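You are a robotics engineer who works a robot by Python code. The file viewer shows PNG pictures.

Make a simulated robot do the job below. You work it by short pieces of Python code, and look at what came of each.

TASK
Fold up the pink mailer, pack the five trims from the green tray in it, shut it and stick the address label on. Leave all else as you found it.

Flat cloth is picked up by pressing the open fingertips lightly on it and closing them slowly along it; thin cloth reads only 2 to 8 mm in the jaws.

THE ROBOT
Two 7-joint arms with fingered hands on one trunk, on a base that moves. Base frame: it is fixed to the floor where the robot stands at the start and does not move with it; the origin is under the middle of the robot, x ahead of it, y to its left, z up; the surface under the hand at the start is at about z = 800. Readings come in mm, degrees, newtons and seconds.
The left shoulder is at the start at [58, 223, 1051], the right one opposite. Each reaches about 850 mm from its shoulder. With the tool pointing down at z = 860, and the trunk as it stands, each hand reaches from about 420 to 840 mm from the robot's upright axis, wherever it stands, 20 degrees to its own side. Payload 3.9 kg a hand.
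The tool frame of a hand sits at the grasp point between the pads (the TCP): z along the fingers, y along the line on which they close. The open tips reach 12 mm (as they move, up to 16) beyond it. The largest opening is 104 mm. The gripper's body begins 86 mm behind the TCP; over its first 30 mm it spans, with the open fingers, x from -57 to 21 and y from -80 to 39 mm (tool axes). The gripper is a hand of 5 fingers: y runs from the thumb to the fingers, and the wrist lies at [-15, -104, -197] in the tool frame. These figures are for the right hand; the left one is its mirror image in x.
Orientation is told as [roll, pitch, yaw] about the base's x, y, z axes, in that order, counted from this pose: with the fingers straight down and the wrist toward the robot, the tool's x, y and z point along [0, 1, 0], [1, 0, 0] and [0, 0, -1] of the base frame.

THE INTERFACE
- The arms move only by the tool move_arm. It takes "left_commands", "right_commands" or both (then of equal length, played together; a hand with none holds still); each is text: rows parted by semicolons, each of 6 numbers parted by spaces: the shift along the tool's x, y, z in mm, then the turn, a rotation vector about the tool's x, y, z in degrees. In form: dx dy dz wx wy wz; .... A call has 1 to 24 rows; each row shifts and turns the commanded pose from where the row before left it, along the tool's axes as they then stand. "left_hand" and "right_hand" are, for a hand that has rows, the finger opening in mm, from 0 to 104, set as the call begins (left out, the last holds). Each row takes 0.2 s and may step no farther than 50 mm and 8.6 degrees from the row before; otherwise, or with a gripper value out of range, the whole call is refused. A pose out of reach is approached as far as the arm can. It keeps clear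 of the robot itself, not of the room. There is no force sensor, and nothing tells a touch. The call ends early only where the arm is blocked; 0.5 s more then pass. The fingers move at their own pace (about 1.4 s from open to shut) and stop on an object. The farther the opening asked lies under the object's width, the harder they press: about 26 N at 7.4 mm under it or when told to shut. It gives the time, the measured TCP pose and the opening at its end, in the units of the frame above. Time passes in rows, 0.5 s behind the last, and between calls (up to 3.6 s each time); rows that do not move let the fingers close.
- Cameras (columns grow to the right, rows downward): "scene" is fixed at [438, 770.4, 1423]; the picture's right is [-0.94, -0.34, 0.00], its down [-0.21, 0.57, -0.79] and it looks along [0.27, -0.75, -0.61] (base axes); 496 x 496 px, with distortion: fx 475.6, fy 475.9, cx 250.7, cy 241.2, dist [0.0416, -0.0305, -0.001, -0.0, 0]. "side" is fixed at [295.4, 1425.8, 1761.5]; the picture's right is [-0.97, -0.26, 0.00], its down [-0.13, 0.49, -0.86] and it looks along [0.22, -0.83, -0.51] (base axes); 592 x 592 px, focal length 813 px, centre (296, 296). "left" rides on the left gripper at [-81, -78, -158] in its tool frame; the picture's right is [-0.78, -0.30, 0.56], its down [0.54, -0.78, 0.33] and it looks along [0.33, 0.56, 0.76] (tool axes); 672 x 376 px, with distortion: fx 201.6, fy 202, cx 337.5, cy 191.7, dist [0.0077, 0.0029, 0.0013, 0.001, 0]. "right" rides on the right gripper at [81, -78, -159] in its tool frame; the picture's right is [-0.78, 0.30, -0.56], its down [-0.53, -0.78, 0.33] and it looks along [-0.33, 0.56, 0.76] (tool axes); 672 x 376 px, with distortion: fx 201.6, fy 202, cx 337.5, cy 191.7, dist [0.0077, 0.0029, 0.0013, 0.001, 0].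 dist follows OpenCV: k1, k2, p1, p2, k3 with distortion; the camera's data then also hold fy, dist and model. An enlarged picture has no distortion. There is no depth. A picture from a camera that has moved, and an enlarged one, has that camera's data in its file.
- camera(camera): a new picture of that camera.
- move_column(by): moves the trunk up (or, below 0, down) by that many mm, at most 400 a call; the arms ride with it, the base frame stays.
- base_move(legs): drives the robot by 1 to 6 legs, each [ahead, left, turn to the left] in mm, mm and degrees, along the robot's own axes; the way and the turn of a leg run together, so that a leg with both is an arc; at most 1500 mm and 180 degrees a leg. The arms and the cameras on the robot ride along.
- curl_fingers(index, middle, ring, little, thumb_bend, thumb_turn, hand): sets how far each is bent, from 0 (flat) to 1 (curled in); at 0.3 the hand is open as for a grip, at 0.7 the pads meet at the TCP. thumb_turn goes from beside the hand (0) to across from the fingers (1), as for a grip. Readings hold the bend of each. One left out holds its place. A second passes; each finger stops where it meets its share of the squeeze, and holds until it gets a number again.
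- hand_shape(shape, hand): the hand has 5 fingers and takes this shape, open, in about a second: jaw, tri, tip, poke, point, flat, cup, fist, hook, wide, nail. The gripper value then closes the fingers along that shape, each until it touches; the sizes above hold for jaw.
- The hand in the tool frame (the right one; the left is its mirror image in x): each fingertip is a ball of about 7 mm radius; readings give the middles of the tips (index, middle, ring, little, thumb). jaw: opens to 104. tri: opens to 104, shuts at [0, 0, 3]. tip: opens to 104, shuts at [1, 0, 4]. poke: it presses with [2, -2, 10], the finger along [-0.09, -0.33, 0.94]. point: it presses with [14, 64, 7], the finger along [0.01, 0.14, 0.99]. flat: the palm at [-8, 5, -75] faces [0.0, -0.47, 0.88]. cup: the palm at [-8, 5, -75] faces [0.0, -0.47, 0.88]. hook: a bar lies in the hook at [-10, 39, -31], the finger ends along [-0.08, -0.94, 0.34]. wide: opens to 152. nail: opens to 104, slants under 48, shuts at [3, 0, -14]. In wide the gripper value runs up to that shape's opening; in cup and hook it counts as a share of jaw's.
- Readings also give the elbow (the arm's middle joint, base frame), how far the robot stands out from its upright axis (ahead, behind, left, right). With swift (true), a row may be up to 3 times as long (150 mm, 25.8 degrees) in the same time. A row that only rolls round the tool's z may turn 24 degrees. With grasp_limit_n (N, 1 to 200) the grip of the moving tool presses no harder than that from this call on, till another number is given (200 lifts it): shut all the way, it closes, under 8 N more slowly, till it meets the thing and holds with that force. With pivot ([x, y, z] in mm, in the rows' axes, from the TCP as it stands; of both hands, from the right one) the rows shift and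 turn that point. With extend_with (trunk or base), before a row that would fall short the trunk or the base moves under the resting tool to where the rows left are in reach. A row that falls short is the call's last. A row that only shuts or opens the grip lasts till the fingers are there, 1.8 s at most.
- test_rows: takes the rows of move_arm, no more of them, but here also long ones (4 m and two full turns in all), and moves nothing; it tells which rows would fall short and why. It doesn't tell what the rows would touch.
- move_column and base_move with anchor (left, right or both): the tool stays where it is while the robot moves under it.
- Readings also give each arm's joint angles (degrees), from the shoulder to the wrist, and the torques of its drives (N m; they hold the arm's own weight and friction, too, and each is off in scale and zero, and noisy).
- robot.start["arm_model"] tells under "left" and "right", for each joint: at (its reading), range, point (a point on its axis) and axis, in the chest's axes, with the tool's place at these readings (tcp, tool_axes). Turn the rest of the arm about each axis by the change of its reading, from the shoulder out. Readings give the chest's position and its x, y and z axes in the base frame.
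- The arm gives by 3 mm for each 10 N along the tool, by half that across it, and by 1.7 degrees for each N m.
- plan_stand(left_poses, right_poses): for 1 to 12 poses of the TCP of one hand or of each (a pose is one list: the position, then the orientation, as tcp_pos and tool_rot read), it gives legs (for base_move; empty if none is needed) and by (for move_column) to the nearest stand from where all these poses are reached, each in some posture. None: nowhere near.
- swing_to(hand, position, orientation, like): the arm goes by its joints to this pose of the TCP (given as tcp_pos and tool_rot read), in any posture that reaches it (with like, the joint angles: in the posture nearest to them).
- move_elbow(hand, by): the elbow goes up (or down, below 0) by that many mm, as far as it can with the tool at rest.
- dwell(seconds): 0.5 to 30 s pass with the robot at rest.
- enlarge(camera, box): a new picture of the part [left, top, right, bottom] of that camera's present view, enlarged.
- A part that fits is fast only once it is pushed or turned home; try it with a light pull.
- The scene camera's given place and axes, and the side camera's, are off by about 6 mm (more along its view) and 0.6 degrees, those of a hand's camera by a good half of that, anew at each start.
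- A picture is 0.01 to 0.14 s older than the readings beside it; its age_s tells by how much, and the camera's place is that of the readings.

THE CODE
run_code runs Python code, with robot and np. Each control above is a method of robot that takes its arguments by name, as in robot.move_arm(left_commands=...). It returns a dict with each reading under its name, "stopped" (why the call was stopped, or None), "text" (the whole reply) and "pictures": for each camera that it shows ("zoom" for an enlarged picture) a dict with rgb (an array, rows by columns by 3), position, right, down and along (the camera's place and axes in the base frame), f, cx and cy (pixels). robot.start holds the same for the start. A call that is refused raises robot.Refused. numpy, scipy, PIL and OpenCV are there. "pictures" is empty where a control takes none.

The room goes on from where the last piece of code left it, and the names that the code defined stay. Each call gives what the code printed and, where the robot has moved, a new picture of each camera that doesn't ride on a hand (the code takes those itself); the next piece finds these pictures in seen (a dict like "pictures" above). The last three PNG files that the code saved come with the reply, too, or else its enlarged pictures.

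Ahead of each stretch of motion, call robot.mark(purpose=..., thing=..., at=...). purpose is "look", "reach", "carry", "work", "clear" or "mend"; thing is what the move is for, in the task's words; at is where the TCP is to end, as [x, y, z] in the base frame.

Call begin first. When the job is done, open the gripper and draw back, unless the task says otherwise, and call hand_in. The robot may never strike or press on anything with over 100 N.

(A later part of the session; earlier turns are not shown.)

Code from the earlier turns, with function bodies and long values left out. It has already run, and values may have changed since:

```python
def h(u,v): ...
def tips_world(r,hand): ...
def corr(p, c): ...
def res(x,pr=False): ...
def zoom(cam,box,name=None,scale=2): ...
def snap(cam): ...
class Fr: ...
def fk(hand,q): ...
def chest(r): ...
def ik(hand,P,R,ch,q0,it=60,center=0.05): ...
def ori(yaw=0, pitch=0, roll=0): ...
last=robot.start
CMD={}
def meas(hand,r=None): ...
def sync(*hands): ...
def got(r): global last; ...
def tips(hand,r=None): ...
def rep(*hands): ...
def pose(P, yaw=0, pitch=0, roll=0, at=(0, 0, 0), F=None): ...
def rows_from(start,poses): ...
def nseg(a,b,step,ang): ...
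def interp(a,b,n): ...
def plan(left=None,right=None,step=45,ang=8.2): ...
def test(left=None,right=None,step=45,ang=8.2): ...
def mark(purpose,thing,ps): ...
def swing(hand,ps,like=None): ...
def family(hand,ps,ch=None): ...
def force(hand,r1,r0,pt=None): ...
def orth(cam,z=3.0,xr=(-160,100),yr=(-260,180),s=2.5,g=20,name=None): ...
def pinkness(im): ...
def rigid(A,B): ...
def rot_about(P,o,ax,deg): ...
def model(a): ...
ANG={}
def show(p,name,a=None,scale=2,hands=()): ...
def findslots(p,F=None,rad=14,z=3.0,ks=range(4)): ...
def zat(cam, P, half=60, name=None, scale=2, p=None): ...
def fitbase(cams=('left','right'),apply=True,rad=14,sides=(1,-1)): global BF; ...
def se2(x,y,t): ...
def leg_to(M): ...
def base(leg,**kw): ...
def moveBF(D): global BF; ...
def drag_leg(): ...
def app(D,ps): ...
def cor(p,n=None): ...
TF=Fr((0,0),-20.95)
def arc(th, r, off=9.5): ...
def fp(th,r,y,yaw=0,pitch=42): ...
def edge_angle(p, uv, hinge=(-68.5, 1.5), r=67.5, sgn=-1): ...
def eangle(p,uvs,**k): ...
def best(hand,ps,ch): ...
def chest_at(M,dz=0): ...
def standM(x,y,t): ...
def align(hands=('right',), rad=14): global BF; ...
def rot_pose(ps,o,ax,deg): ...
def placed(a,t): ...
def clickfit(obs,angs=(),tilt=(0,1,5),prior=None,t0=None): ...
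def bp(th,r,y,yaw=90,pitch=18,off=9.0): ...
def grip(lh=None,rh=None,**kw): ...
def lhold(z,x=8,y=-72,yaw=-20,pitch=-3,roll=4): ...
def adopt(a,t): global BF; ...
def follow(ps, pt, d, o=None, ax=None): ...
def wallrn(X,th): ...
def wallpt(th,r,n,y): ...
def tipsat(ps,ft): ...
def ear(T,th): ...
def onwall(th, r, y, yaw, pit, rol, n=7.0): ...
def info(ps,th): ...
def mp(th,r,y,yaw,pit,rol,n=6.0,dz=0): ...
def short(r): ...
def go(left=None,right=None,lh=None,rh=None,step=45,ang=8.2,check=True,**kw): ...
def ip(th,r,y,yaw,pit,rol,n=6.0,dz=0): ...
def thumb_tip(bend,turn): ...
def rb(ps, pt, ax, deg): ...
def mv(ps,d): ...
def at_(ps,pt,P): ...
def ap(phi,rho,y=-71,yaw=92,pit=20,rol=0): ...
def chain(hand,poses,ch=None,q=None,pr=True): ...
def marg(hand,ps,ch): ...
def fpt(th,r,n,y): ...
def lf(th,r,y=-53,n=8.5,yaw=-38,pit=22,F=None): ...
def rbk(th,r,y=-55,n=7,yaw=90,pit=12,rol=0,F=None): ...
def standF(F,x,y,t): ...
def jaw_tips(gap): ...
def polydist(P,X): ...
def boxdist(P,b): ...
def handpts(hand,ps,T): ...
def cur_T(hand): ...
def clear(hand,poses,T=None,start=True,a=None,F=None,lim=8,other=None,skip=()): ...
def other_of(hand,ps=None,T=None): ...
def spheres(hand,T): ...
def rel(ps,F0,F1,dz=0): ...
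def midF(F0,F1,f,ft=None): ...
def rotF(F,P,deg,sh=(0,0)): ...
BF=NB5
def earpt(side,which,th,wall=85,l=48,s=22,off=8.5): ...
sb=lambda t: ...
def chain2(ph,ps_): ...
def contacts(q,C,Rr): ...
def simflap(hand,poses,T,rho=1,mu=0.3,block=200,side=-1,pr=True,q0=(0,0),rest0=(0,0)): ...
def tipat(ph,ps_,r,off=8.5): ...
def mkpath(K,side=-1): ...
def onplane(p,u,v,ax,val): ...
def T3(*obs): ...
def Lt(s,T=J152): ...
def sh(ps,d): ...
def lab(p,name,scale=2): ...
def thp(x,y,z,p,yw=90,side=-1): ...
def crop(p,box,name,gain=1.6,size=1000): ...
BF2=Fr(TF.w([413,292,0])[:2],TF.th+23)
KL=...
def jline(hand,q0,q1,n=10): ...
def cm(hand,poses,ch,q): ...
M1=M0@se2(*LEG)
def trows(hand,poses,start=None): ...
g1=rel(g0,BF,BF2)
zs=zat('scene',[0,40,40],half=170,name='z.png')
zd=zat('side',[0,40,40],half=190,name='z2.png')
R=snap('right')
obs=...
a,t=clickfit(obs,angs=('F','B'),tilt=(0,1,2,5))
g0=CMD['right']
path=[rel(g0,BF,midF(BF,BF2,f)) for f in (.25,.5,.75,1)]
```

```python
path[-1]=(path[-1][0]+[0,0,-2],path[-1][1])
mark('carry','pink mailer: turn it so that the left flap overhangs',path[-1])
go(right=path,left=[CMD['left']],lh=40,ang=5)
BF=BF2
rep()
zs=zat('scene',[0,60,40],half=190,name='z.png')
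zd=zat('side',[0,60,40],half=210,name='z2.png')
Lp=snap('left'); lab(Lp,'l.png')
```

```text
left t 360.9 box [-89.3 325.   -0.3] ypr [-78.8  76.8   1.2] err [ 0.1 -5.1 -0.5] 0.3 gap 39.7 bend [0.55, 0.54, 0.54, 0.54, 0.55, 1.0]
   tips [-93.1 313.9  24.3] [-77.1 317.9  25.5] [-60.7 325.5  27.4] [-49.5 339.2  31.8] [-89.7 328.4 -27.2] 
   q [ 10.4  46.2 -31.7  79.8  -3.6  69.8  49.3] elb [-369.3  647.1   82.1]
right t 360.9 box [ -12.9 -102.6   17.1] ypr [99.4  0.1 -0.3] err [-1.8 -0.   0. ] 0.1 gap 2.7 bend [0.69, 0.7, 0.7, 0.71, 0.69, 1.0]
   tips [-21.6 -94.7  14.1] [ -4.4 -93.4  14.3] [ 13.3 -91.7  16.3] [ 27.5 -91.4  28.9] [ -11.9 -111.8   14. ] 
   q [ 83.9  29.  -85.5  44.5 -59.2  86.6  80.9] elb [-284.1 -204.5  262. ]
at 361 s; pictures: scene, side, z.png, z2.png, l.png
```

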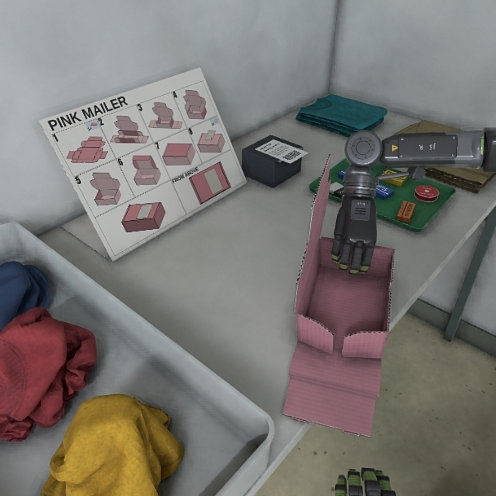

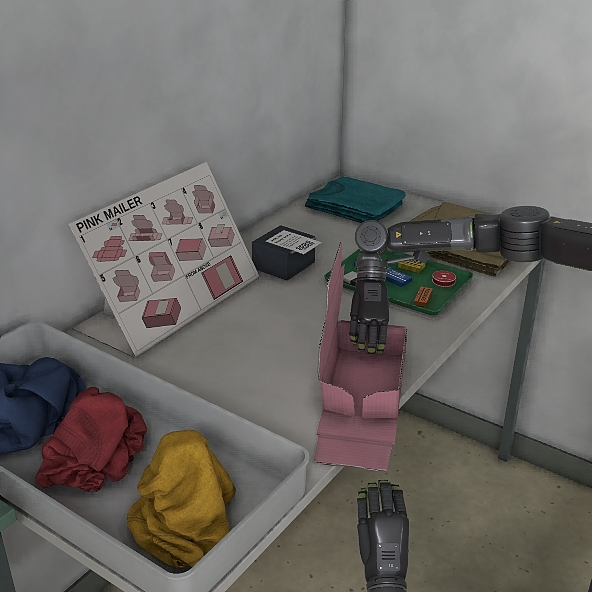

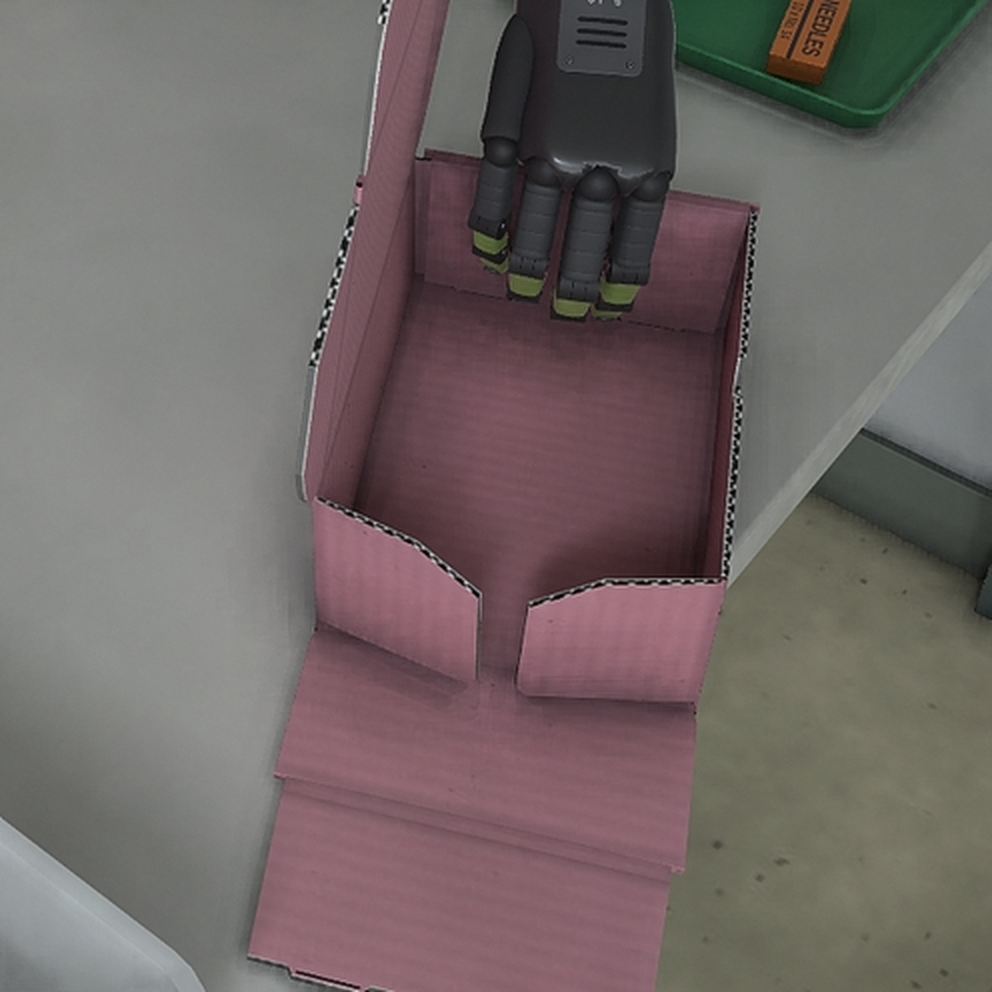

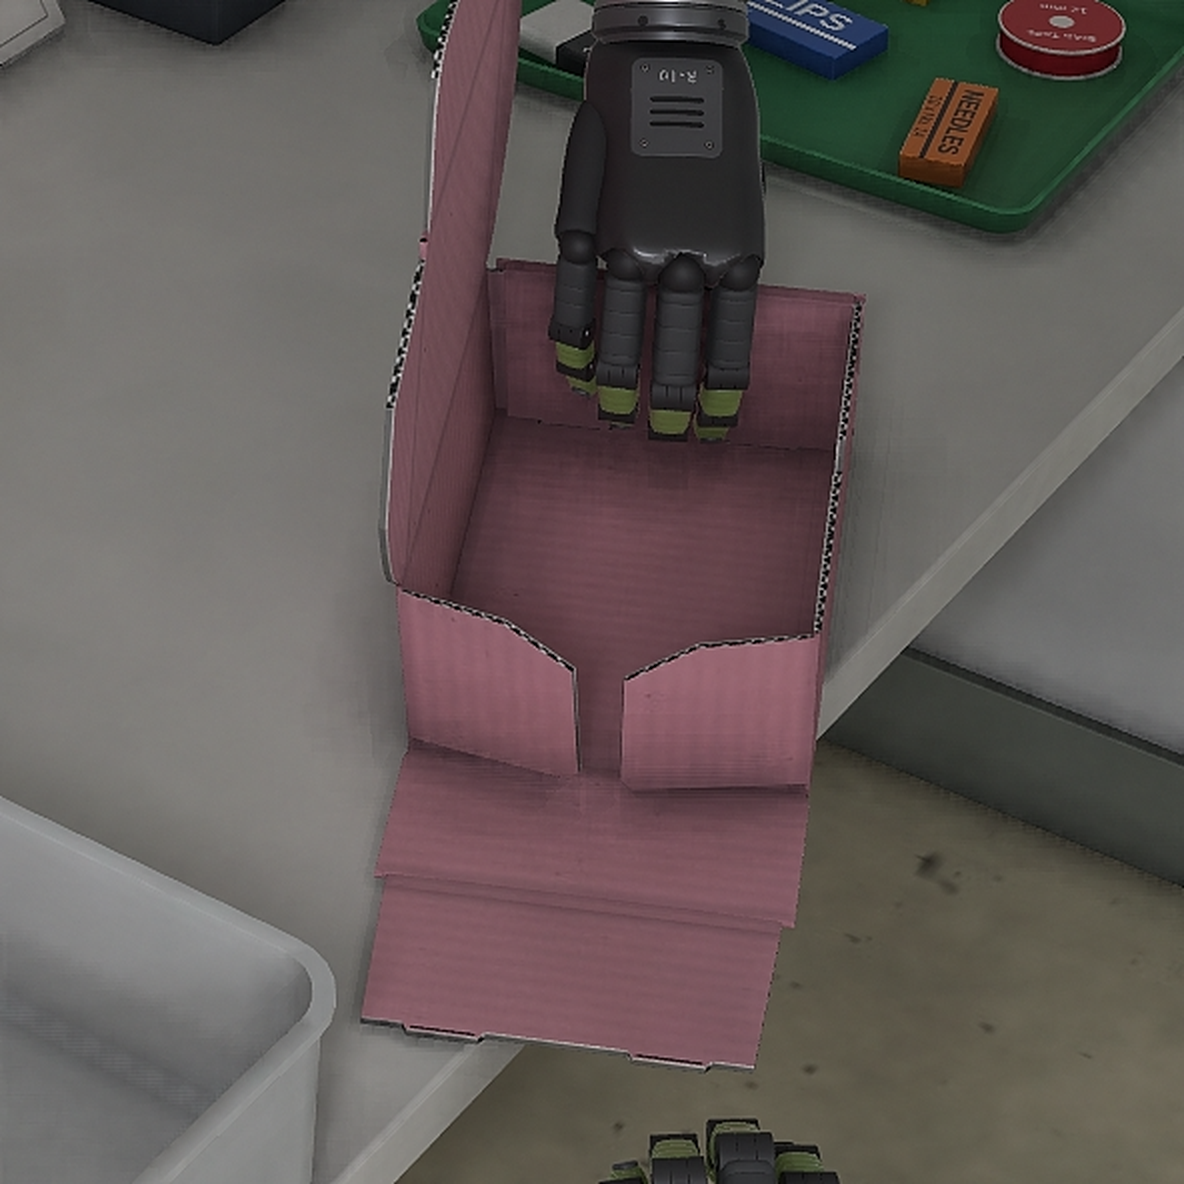

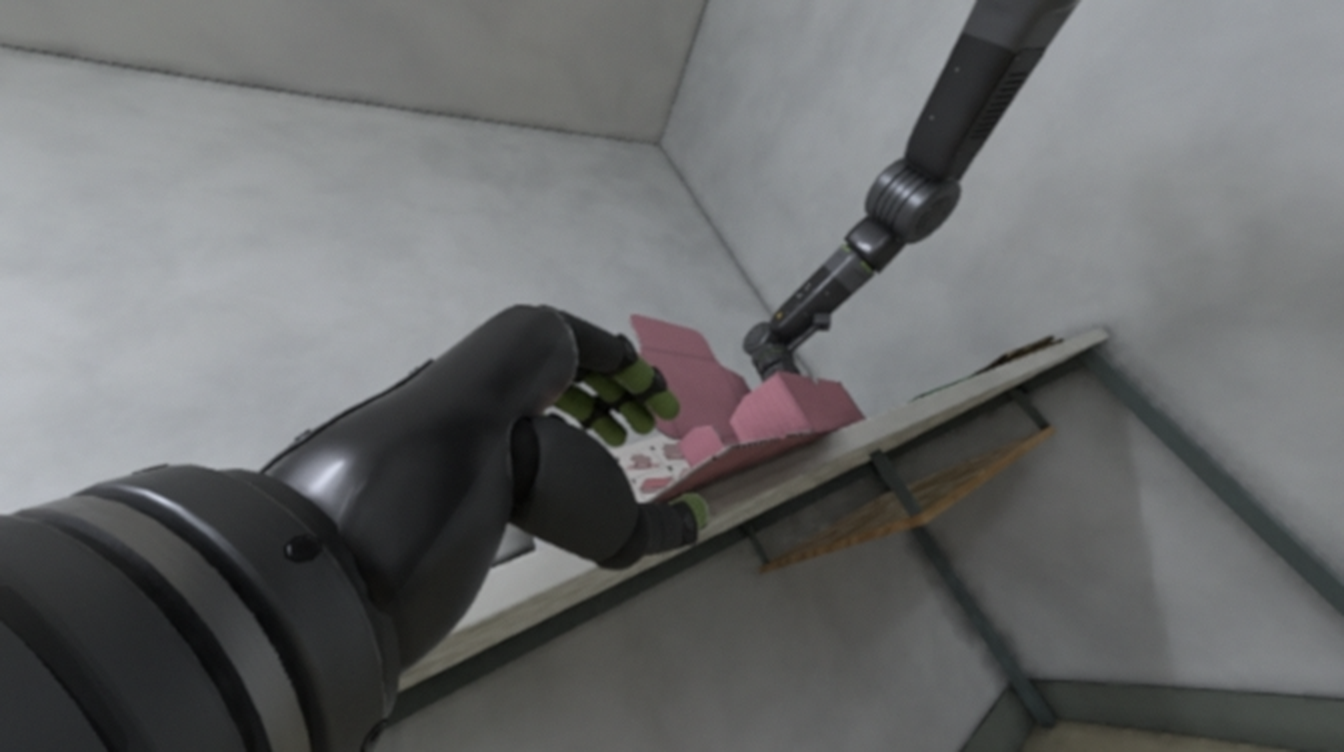

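```python
print(model(ANG)['iL'].round(1).tolist())
obs=[(zs,684,872,'oL',1),(zs,276,774,'oL',2),(zs,724,580,'F',5),(zs,316,497,'B',2),(zs,753,210,'F',1),(zs,316,629,'oL',3),(zs,696,712,'oL',0),(zs,249,956,'iL',2),
     (zd,793,927,'oL',1),(zd,376,875,'oL',2),(zd,362,1018,'iL',2),(zd,754,1066,'iL',1),(zd,817,635,'F',5),(zd,398,589,'B',2),(zd,858,300,'F',1),(zd,409,751,'oL',3),(zd,808,795,'oL',0)]
a,t=clickfit(obs,angs=('F','B','oL'),tilt=(0,1,2,3,4,5)); 
a,t=clickfit(obs,angs=('F','B'),tilt=(0,1,2,5)); adopt(a,t); rep()
show(snap('right'),'r.png',hands=('right',)); show(zd,'z2.png',hands=('left','right')); show(snap('left'),'l.png')
```

```text
[[-66.0, 181.5, 1.8], [-63.0, 248.5, 2.1], [63.0, 248.5, 2.1], [66.0, 181.5, 1.8], [-66.0, 181.5, 1.8]]
pose [-9.4 -3.  -1.9 -1.   0.1  1.9] {'F': 90.4, 'B': 85.1, 'oL': 1.8} resid [1.4 1.  0.1 0.6 0.5 1.1 0.9 0.4 1.4 0.5 0.7 0.9 0.3 0.5 0.4 1.  1.3]
pose [-9.4 -2.4 -2.9  0.   0.   1.9] {'F': 90.4, 'B': 84.9} resid [1.2 0.9 1.1 1.6 1.8 1.2 1.  0.8 1.3 0.5 1.3 1.6 0.8 1.  2.4 1.1 1.1]
BF [480.8 122.3 799. ] 3.9 TF [405.3 286.1   0. ]
left t 360.9 box [-69.1 329.9  -0.3] ypr [-80.6  76.8   1.2] err [-0.  -5.1 -0.5] 0.3 gap 39.7 bend [0.55, 0.54, 0.54, 0.54, 0.55, 1.0]
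   tips [-73.2 318.9  24.3] [-57.1 322.4  25.5] [-40.5 329.4  27.4] [-28.8 342.8  31.8] [-69.3 333.3 -27.2] 
   q [ 10.4  46.2 -31.7  79.8  -3.6  69.8  49.3] elb [-338.3  661.1   82.1]
right t 360.9 box [  -6.8 -100.    17.1] ypr [97.6  0.1 -0.3] err [-1.8  0.   0. ] 0.1 gap 2.7 bend [0.69, 0.7, 0.7, 0.71, 0.69, 1.0]
   tips [-15.3 -91.9  14.1] [  2.  -91.1  14.3] [ 19.7 -90.   16.3] [ 33.9 -90.1  28.9] [  -6.2 -109.2   14. ] 
   q [ 83.9  29.  -85.5  44.5 -59.2  86.6  80.9] elb [-281.3 -192.9  262. ]
at 361 s; pictures: r.png, z2.png, l.png
```

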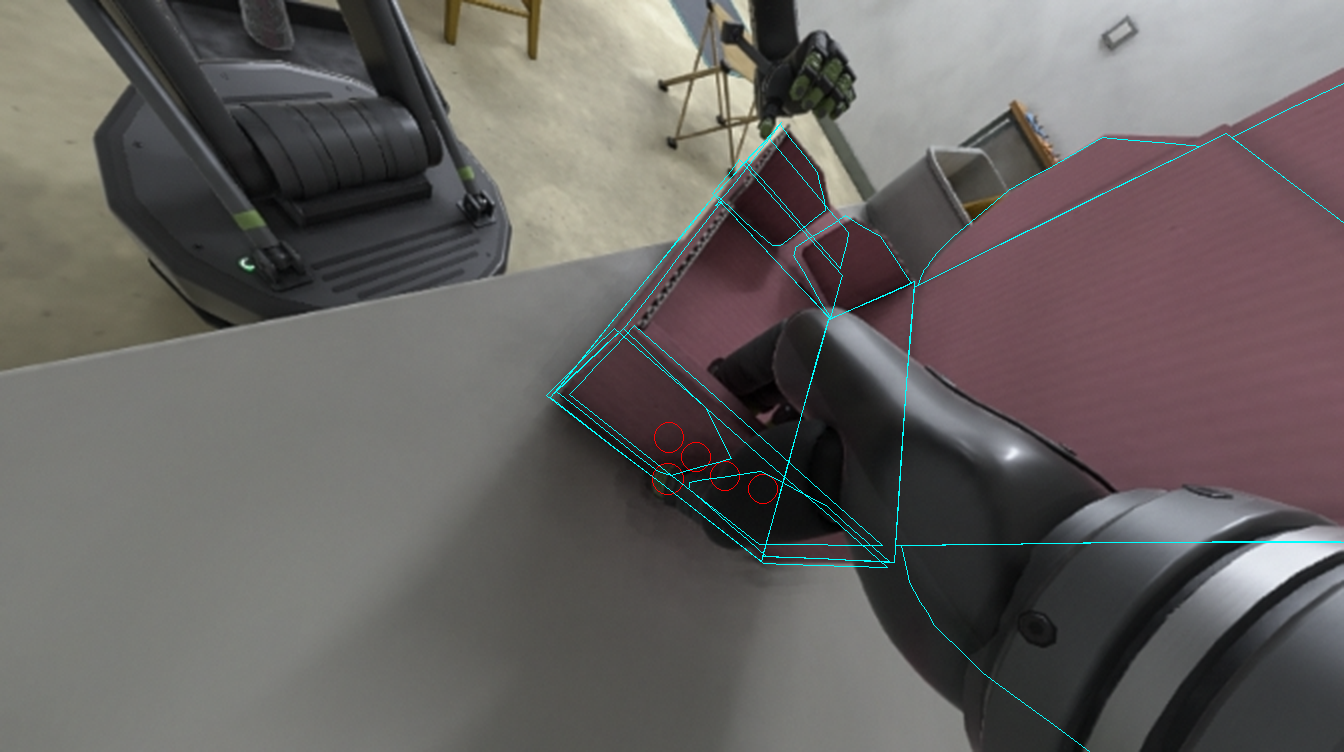

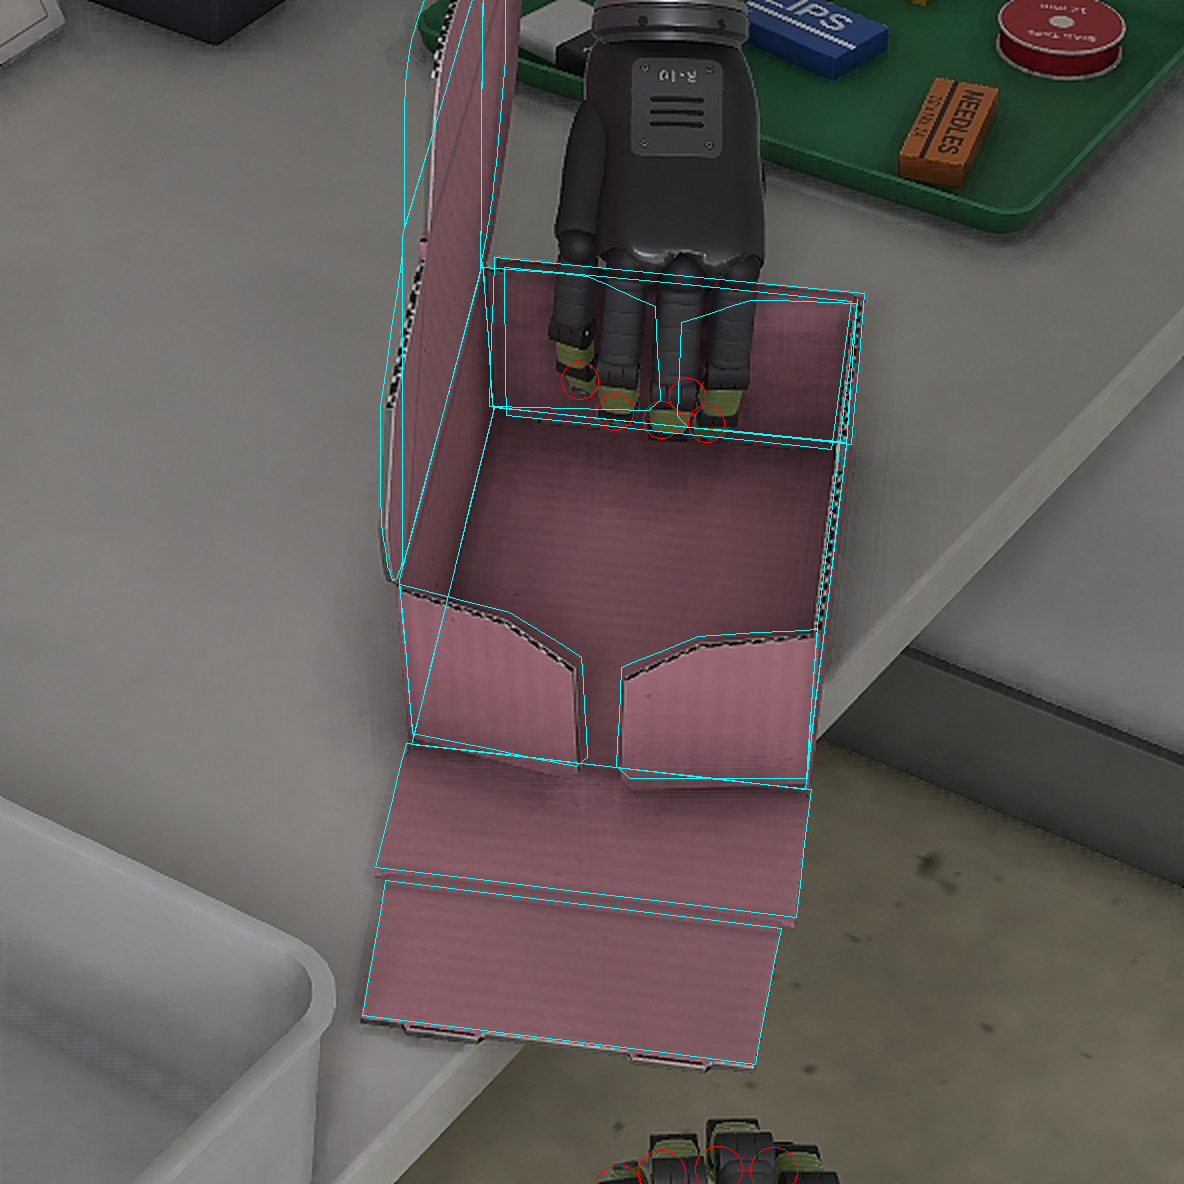

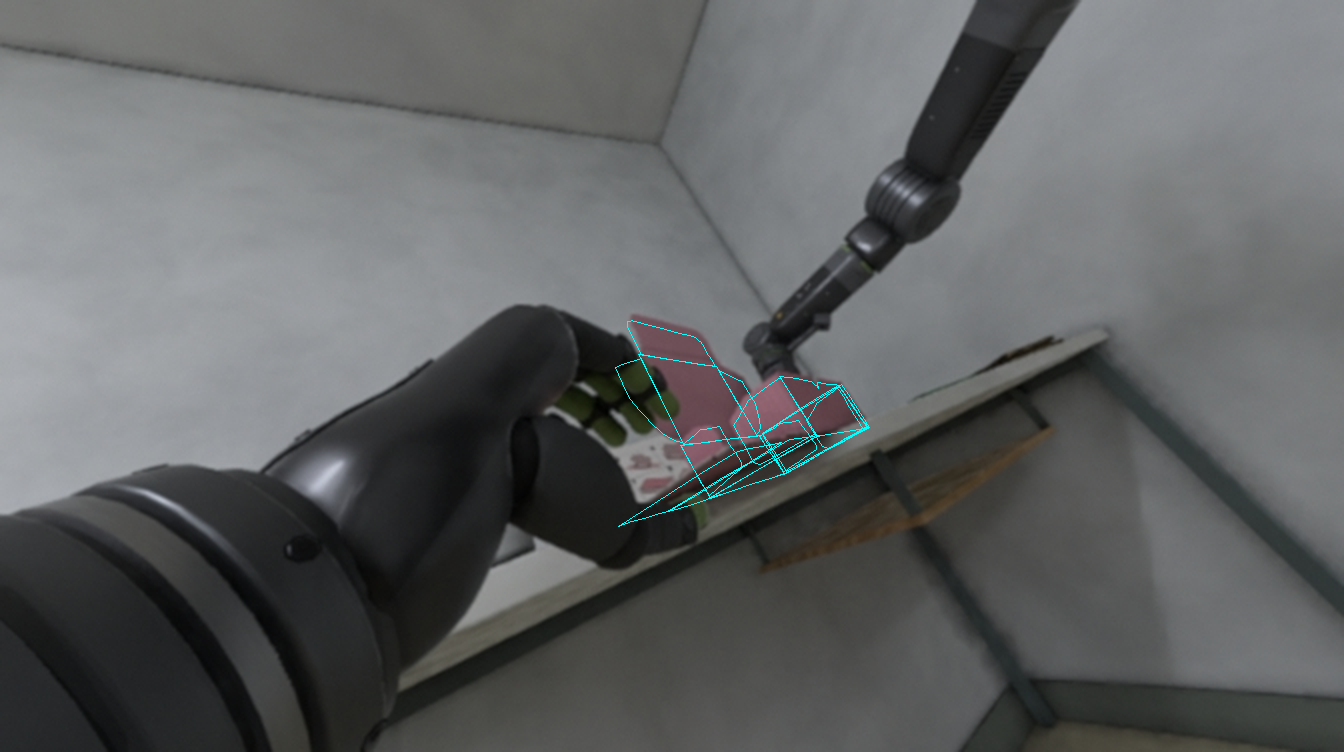

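```python
BF=Fr(BF.w([1.5,3,0])[:2],BF.th); ANG['lid']=7
sync('left')
PL=mkpath(KL,1)
clear('left',PL[:7],T=40,lim=22,skip=('iL','oL'))
h0=CMD['right']
hR=[h0,pose([-8,-80,20],92,-1,0),pose([-8,-80,6],92,-1,0)]
clear('right',hR[1:],T=60,start=None,lim=12)
mark('work','pink mailer: hold it down, reach under the left flap',PL[1])
go(right=[h0,hR[1],hR[2]],left=[None,PL[0],PL[1]],rh=60,step=[45,12,12])
rep()
zd=zat('side',[0,60,40],half=210,name='z2.png')
zl=zat('left',[-55,240,-5],half=70,name='z.png')
```

```text
l 0 [-71. 282. -40.] {}
  l 1 [-68. 244. -47.] {}
  l 2 [-67. 242. -27.] {}
  l 3 [-66. 237.  -5.] {}
  l 4 [-64. 224.  26.] {}
  l 5 [-50. 217.  44.] {}
  l 6 [-44. 196.  76.] {}
  r 0 [ -8. -80.  20.] {'base': (5, 'index'), 'eFR': (4, 'thumb'), 'eBR': (9, 'thumb'), 'oR': (-2, 'thumb'), 'iR': (4, 'thumb'), 'table': (8, 'index')}
  r 1 [ -8. -80.   6.] {'base': (-8, 'middle'), 'eFR': (2, 'thumb'), 'eBR': (7, 'palm'), 'oR': (-7, 'thumb'), 'iR': (-1, 'thumb'), 'table': (-6, 'index')}
left t 365.8 box [-69.1 245.2 -48.1] ypr [-77.4  85.2   1.2] err [-0.9  1.6 -1.1] 0.3 gap 39.7 bend [0.55, 0.54, 0.54, 0.54, 0.55, 1.0]
   tips [-73.4 237.7 -22.2] [-57.5 242.2 -21.3] [-41.4 250.4 -20. ] [-30.6 264.8 -17.3] [-68.6 244.7 -75.2] 
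   q [ 15.5  28.  -35.1  63.9  -5.9  75.5  40.6] elb [-330.8  564.4   28.5]
right t 365.8 box [ -7.  -79.7  16.5] ypr [91.9  0.3 -0.2] err [ 1.   0.3 10.5] 1.3 gap 60.5 bend [0.47, 0.47, 0.47, 0.47, 0.46, 0.99]
   tips [-14.5 -42.2  12.8] [  3.3 -43.   12.1] [ 19.6 -41.7  15. ] [ 34.2 -39.   28.8] [  -6.4 -117.2   13. ] 
   q [ 83.1  31.  -85.4  52.  -59.5  80.   89.9] elb [-290.3 -206.5  253.9]
at 366 s; pictures: scene, side, z2.png, z.png
```

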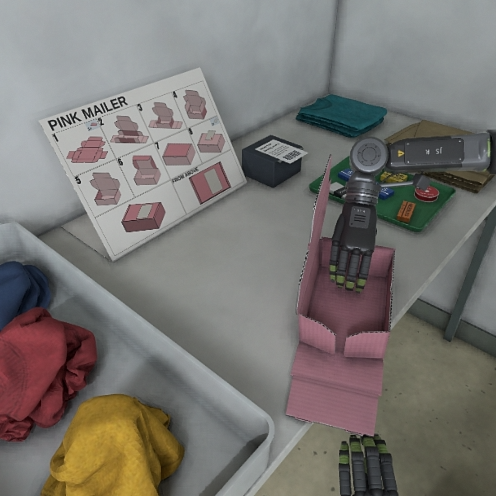

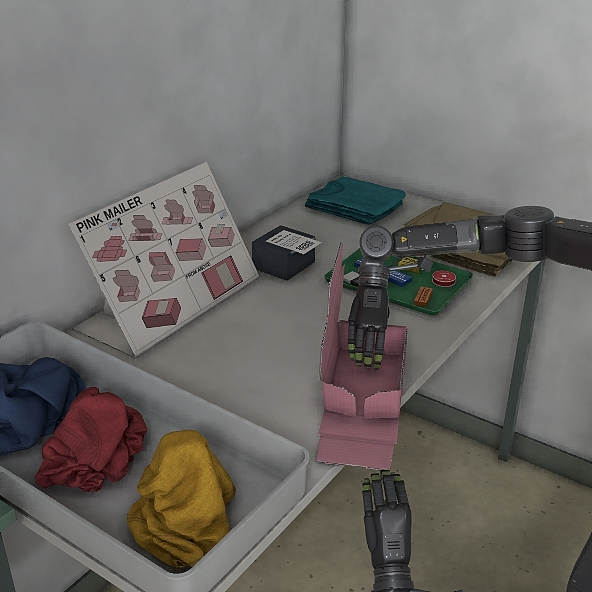

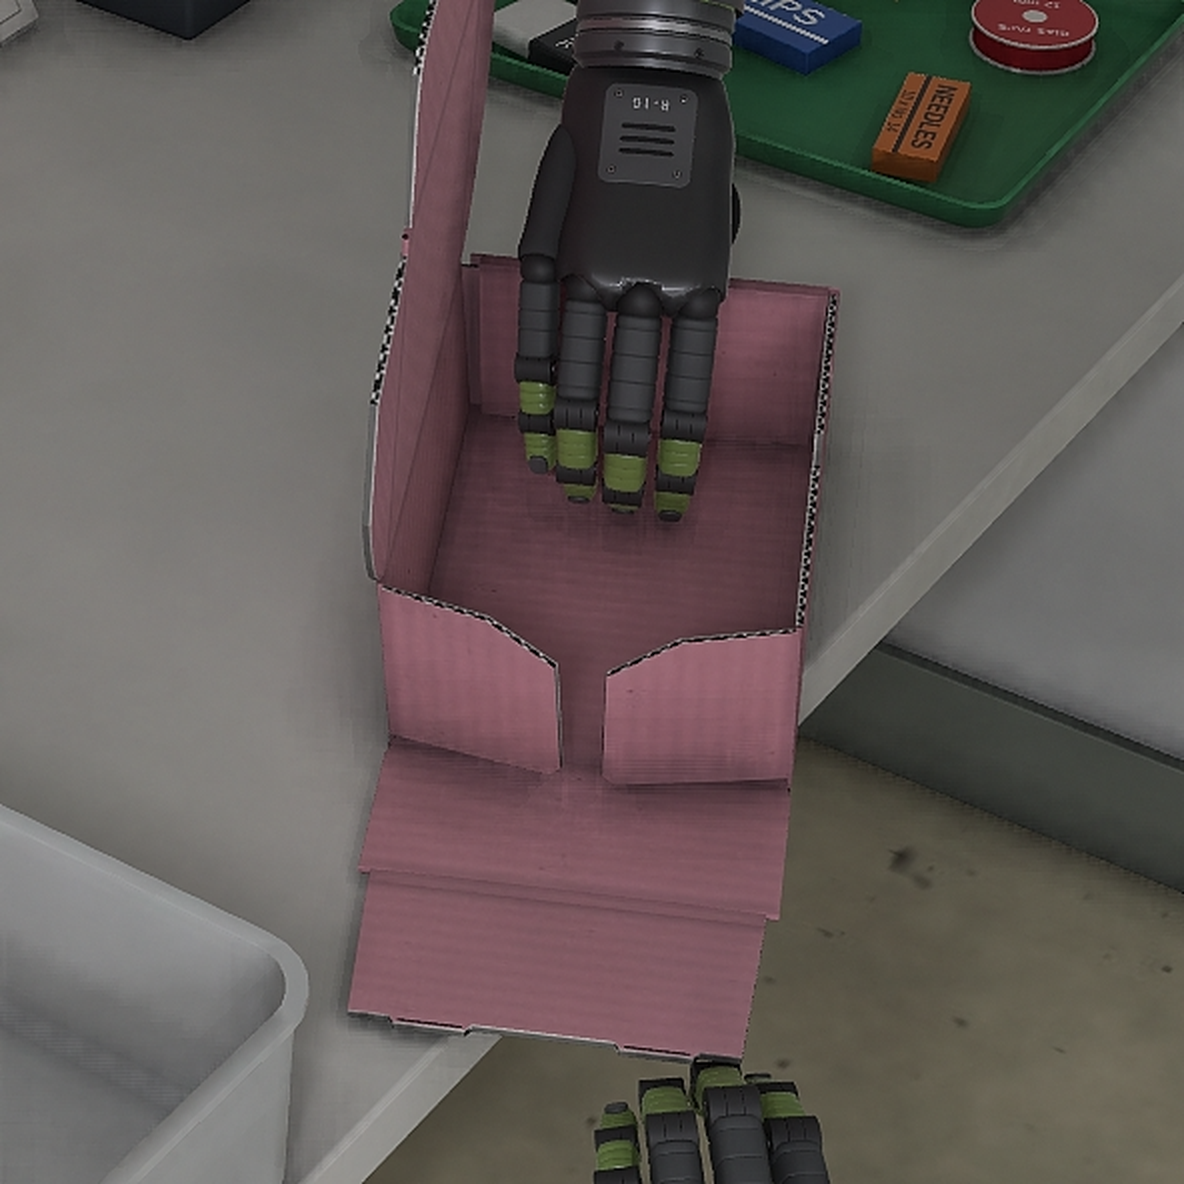

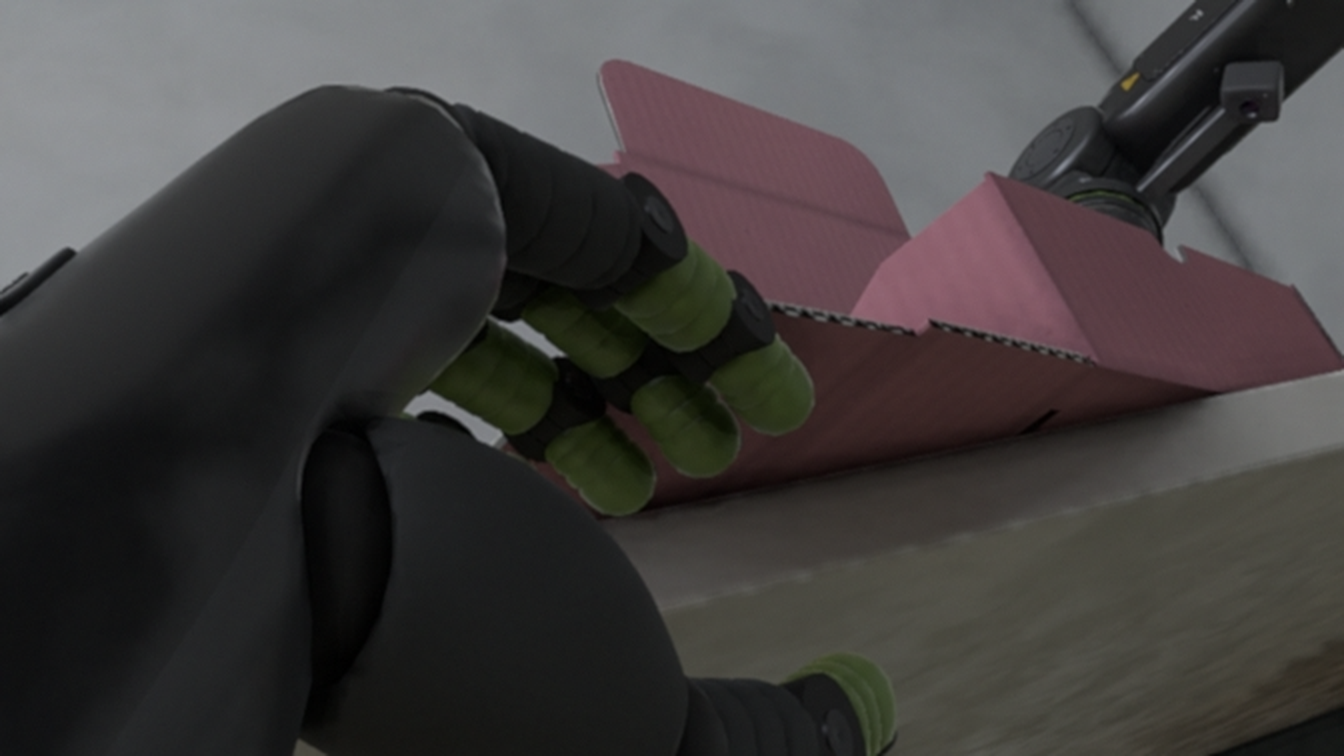

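```python
obs=[(zd,777,917,'oL',1),(zd,360,871,'oL',2),(zd,349,1010,'iL',2),(zd,742,1056,'iL',1),(zd,801,630,'F',5),(zd,381,587,'B',2),(zd,834,294,'F',1),(zd,388,750,'oL',3),(zd,790,790,'oL',0)]
a,t=clickfit(obs,angs=('F','B'),tilt=(0,1,5),t0=[0,0,0.5,0,0,0]); adopt({},t)
PL=mkpath(KL,1)
mark('work','pink mailer: fold the left side wall up',PL[6])
go(left=[sh(PL[2],[2,-1,0]),sh(PL[3],[2,-1,0])]+PL[4:7],step=12,ang=5)
rep()
zd=zat('side',[0,100,60],half=170,name='z2.png')
zl=zat('left',[-30,150,80],half=90,name='z.png')
zr=zat('right',[-30,130,60],half=110,name='z3.png')
```

```text
pose [-3.   0.4  0.5  0.   0.   0.7] {'F': 89.5, 'B': 85.6} resid [1.1 0.9 2.9 2.8 1.8 2.  1.2 1.9 0.9]
BF [479.1 125.5 799. ] 4.7 TF [402.5 288.5   0. ]
left t 368.8 box [-44.4 197.9  75.4] ypr [-90.8  72.9   0.8] err [-0.4  2.  -0.5] 0.3 gap 40.9 bend [0.56, 0.54, 0.54, 0.54, 0.55, 1.0]
   tips [-50.4 186.2  99.3] [-33.2 185.3 100.7] [-16.3 190.4 102.6] [ -2.4 201.  107.7] [-43.7 203.2  48.2] 
   q [ 30.2  40.3 -43.5  87.4 -11.9  53.1  63.3] elb [-254.4  612.5   87.5]
right t 368.8 box [ -4.9 -80.2  16.4] ypr [91.3  0.3 -0.5] err [ 1.1  0.1 10.4] 1.4 gap 60.6 bend [0.47, 0.47, 0.47, 0.47, 0.46, 0.99]
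   tips [-12.1 -42.6  12.6] [  5.5 -42.8  12.8] [ 22.  -42.4  15. ] [ 36.5 -39.9  28.9] [  -4.6 -117.7   12.9] 
   q [ 83.1  31.3 -85.4  52.4 -59.6  79.8  89.9] elb [-288.5 -203.9  255.5]
at 369 s; pictures: scene, side, z2.png, z.png, z3.png
```

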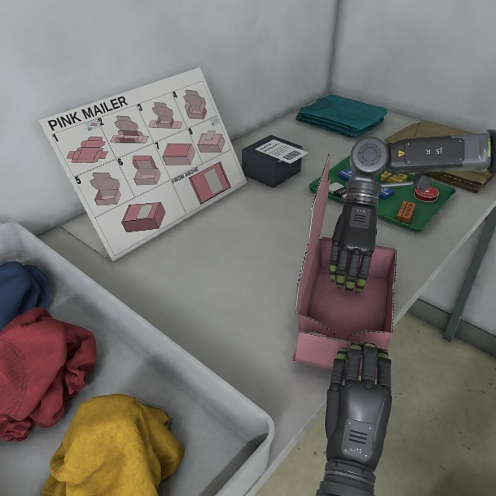

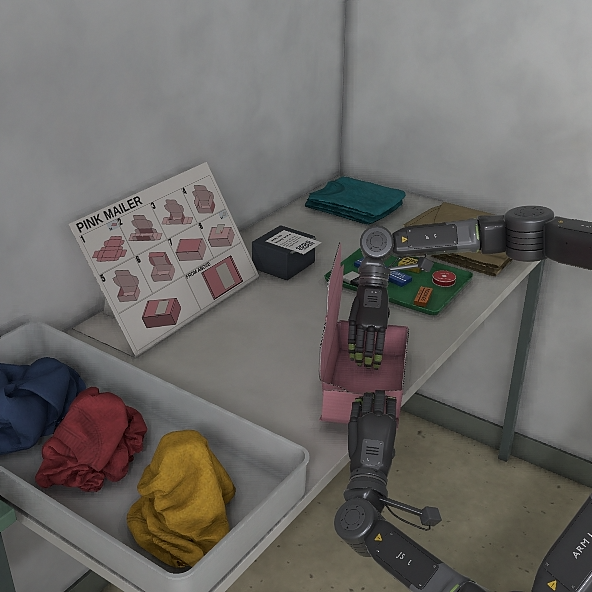

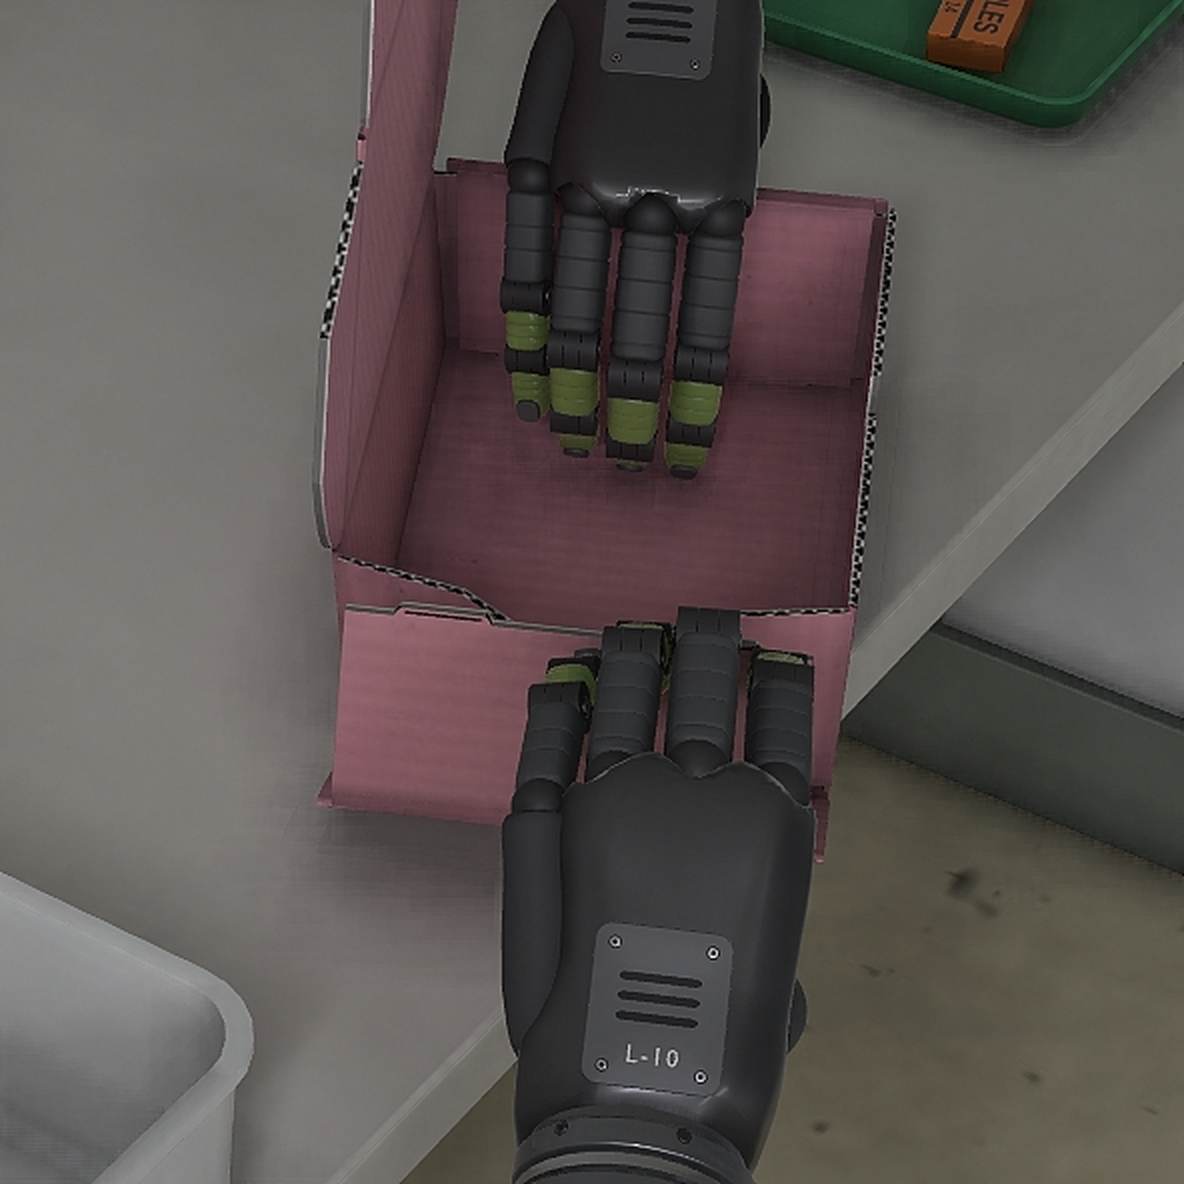

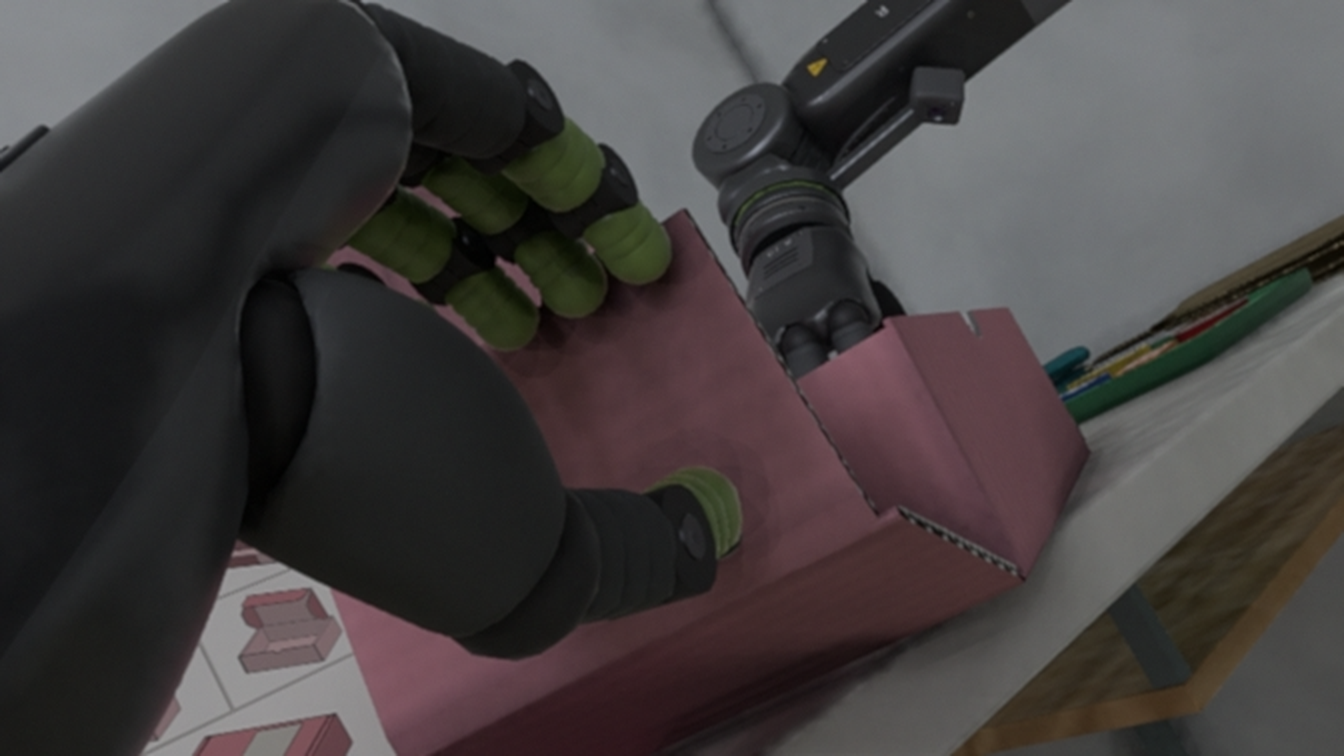

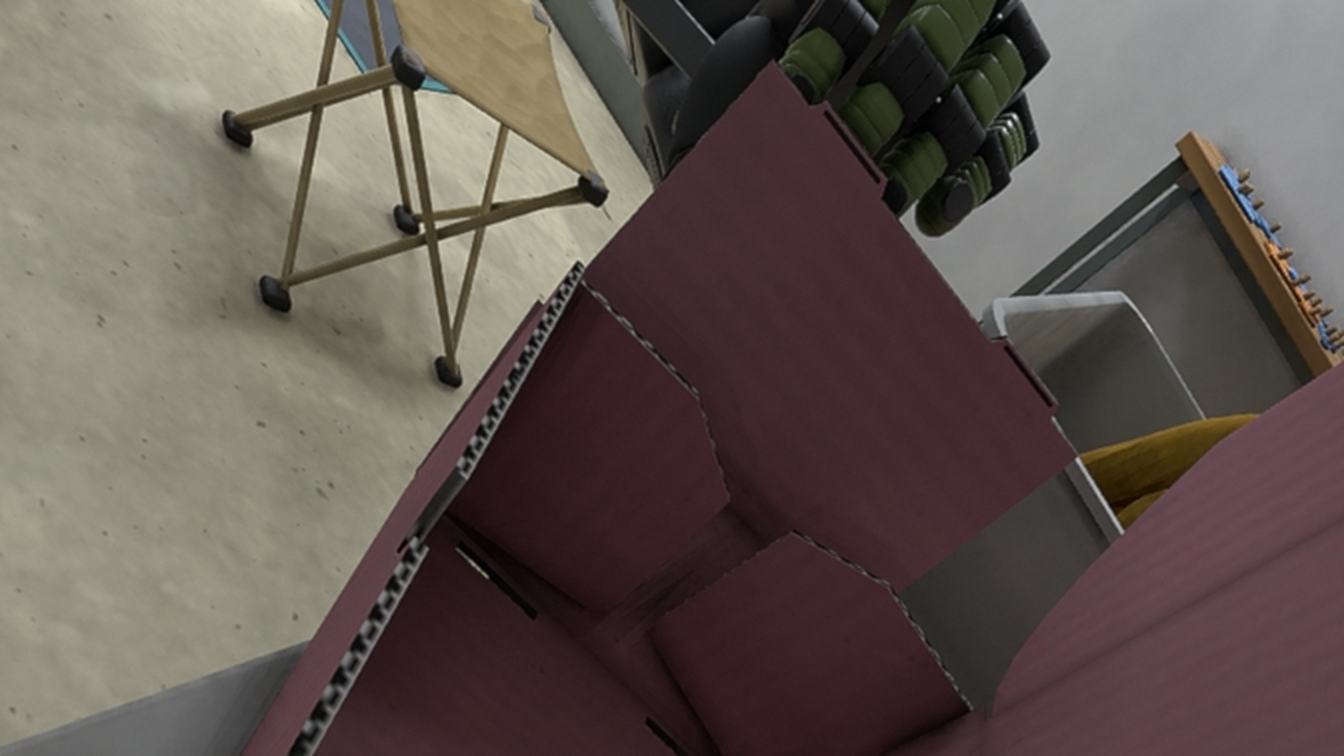

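```python
mark('work','pink mailer: roll the left inner wall over the ears',PL[10])
go(left=PL[7:11],step=12,ang=5)
rep('left')
zd=zat('side',[0,80,60],half=130,name='z2.png')
zl=zat('left',[-50,100,70],half=60,name='z.png')
zr=zat('right',[-20,90,60],half=90,name='z3.png')
```

```text
left t 372.6 box [-27.5  86.8 101.5] ypr [-90.   29.9  -0.4] err [-0.5  0.  -0.2] 0.4 gap 39.2 bend [0.55, 0.55, 0.54, 0.54, 0.55, 1.0]
   tips [-33.1  60.8 111.3] [-16.5  61.7 111.6] [  0.7  62.8 116. ] [ 14.7  67.1 126.9] [-26.9 109.3  85.2] 
   q [  91.1   36.5 -101.1   95.8  -40.4   18.3  120.8] elb [-111.6  554.8  293.2]
at 373 s; pictures: scene, side, z2.png, z.png, z3.png
```

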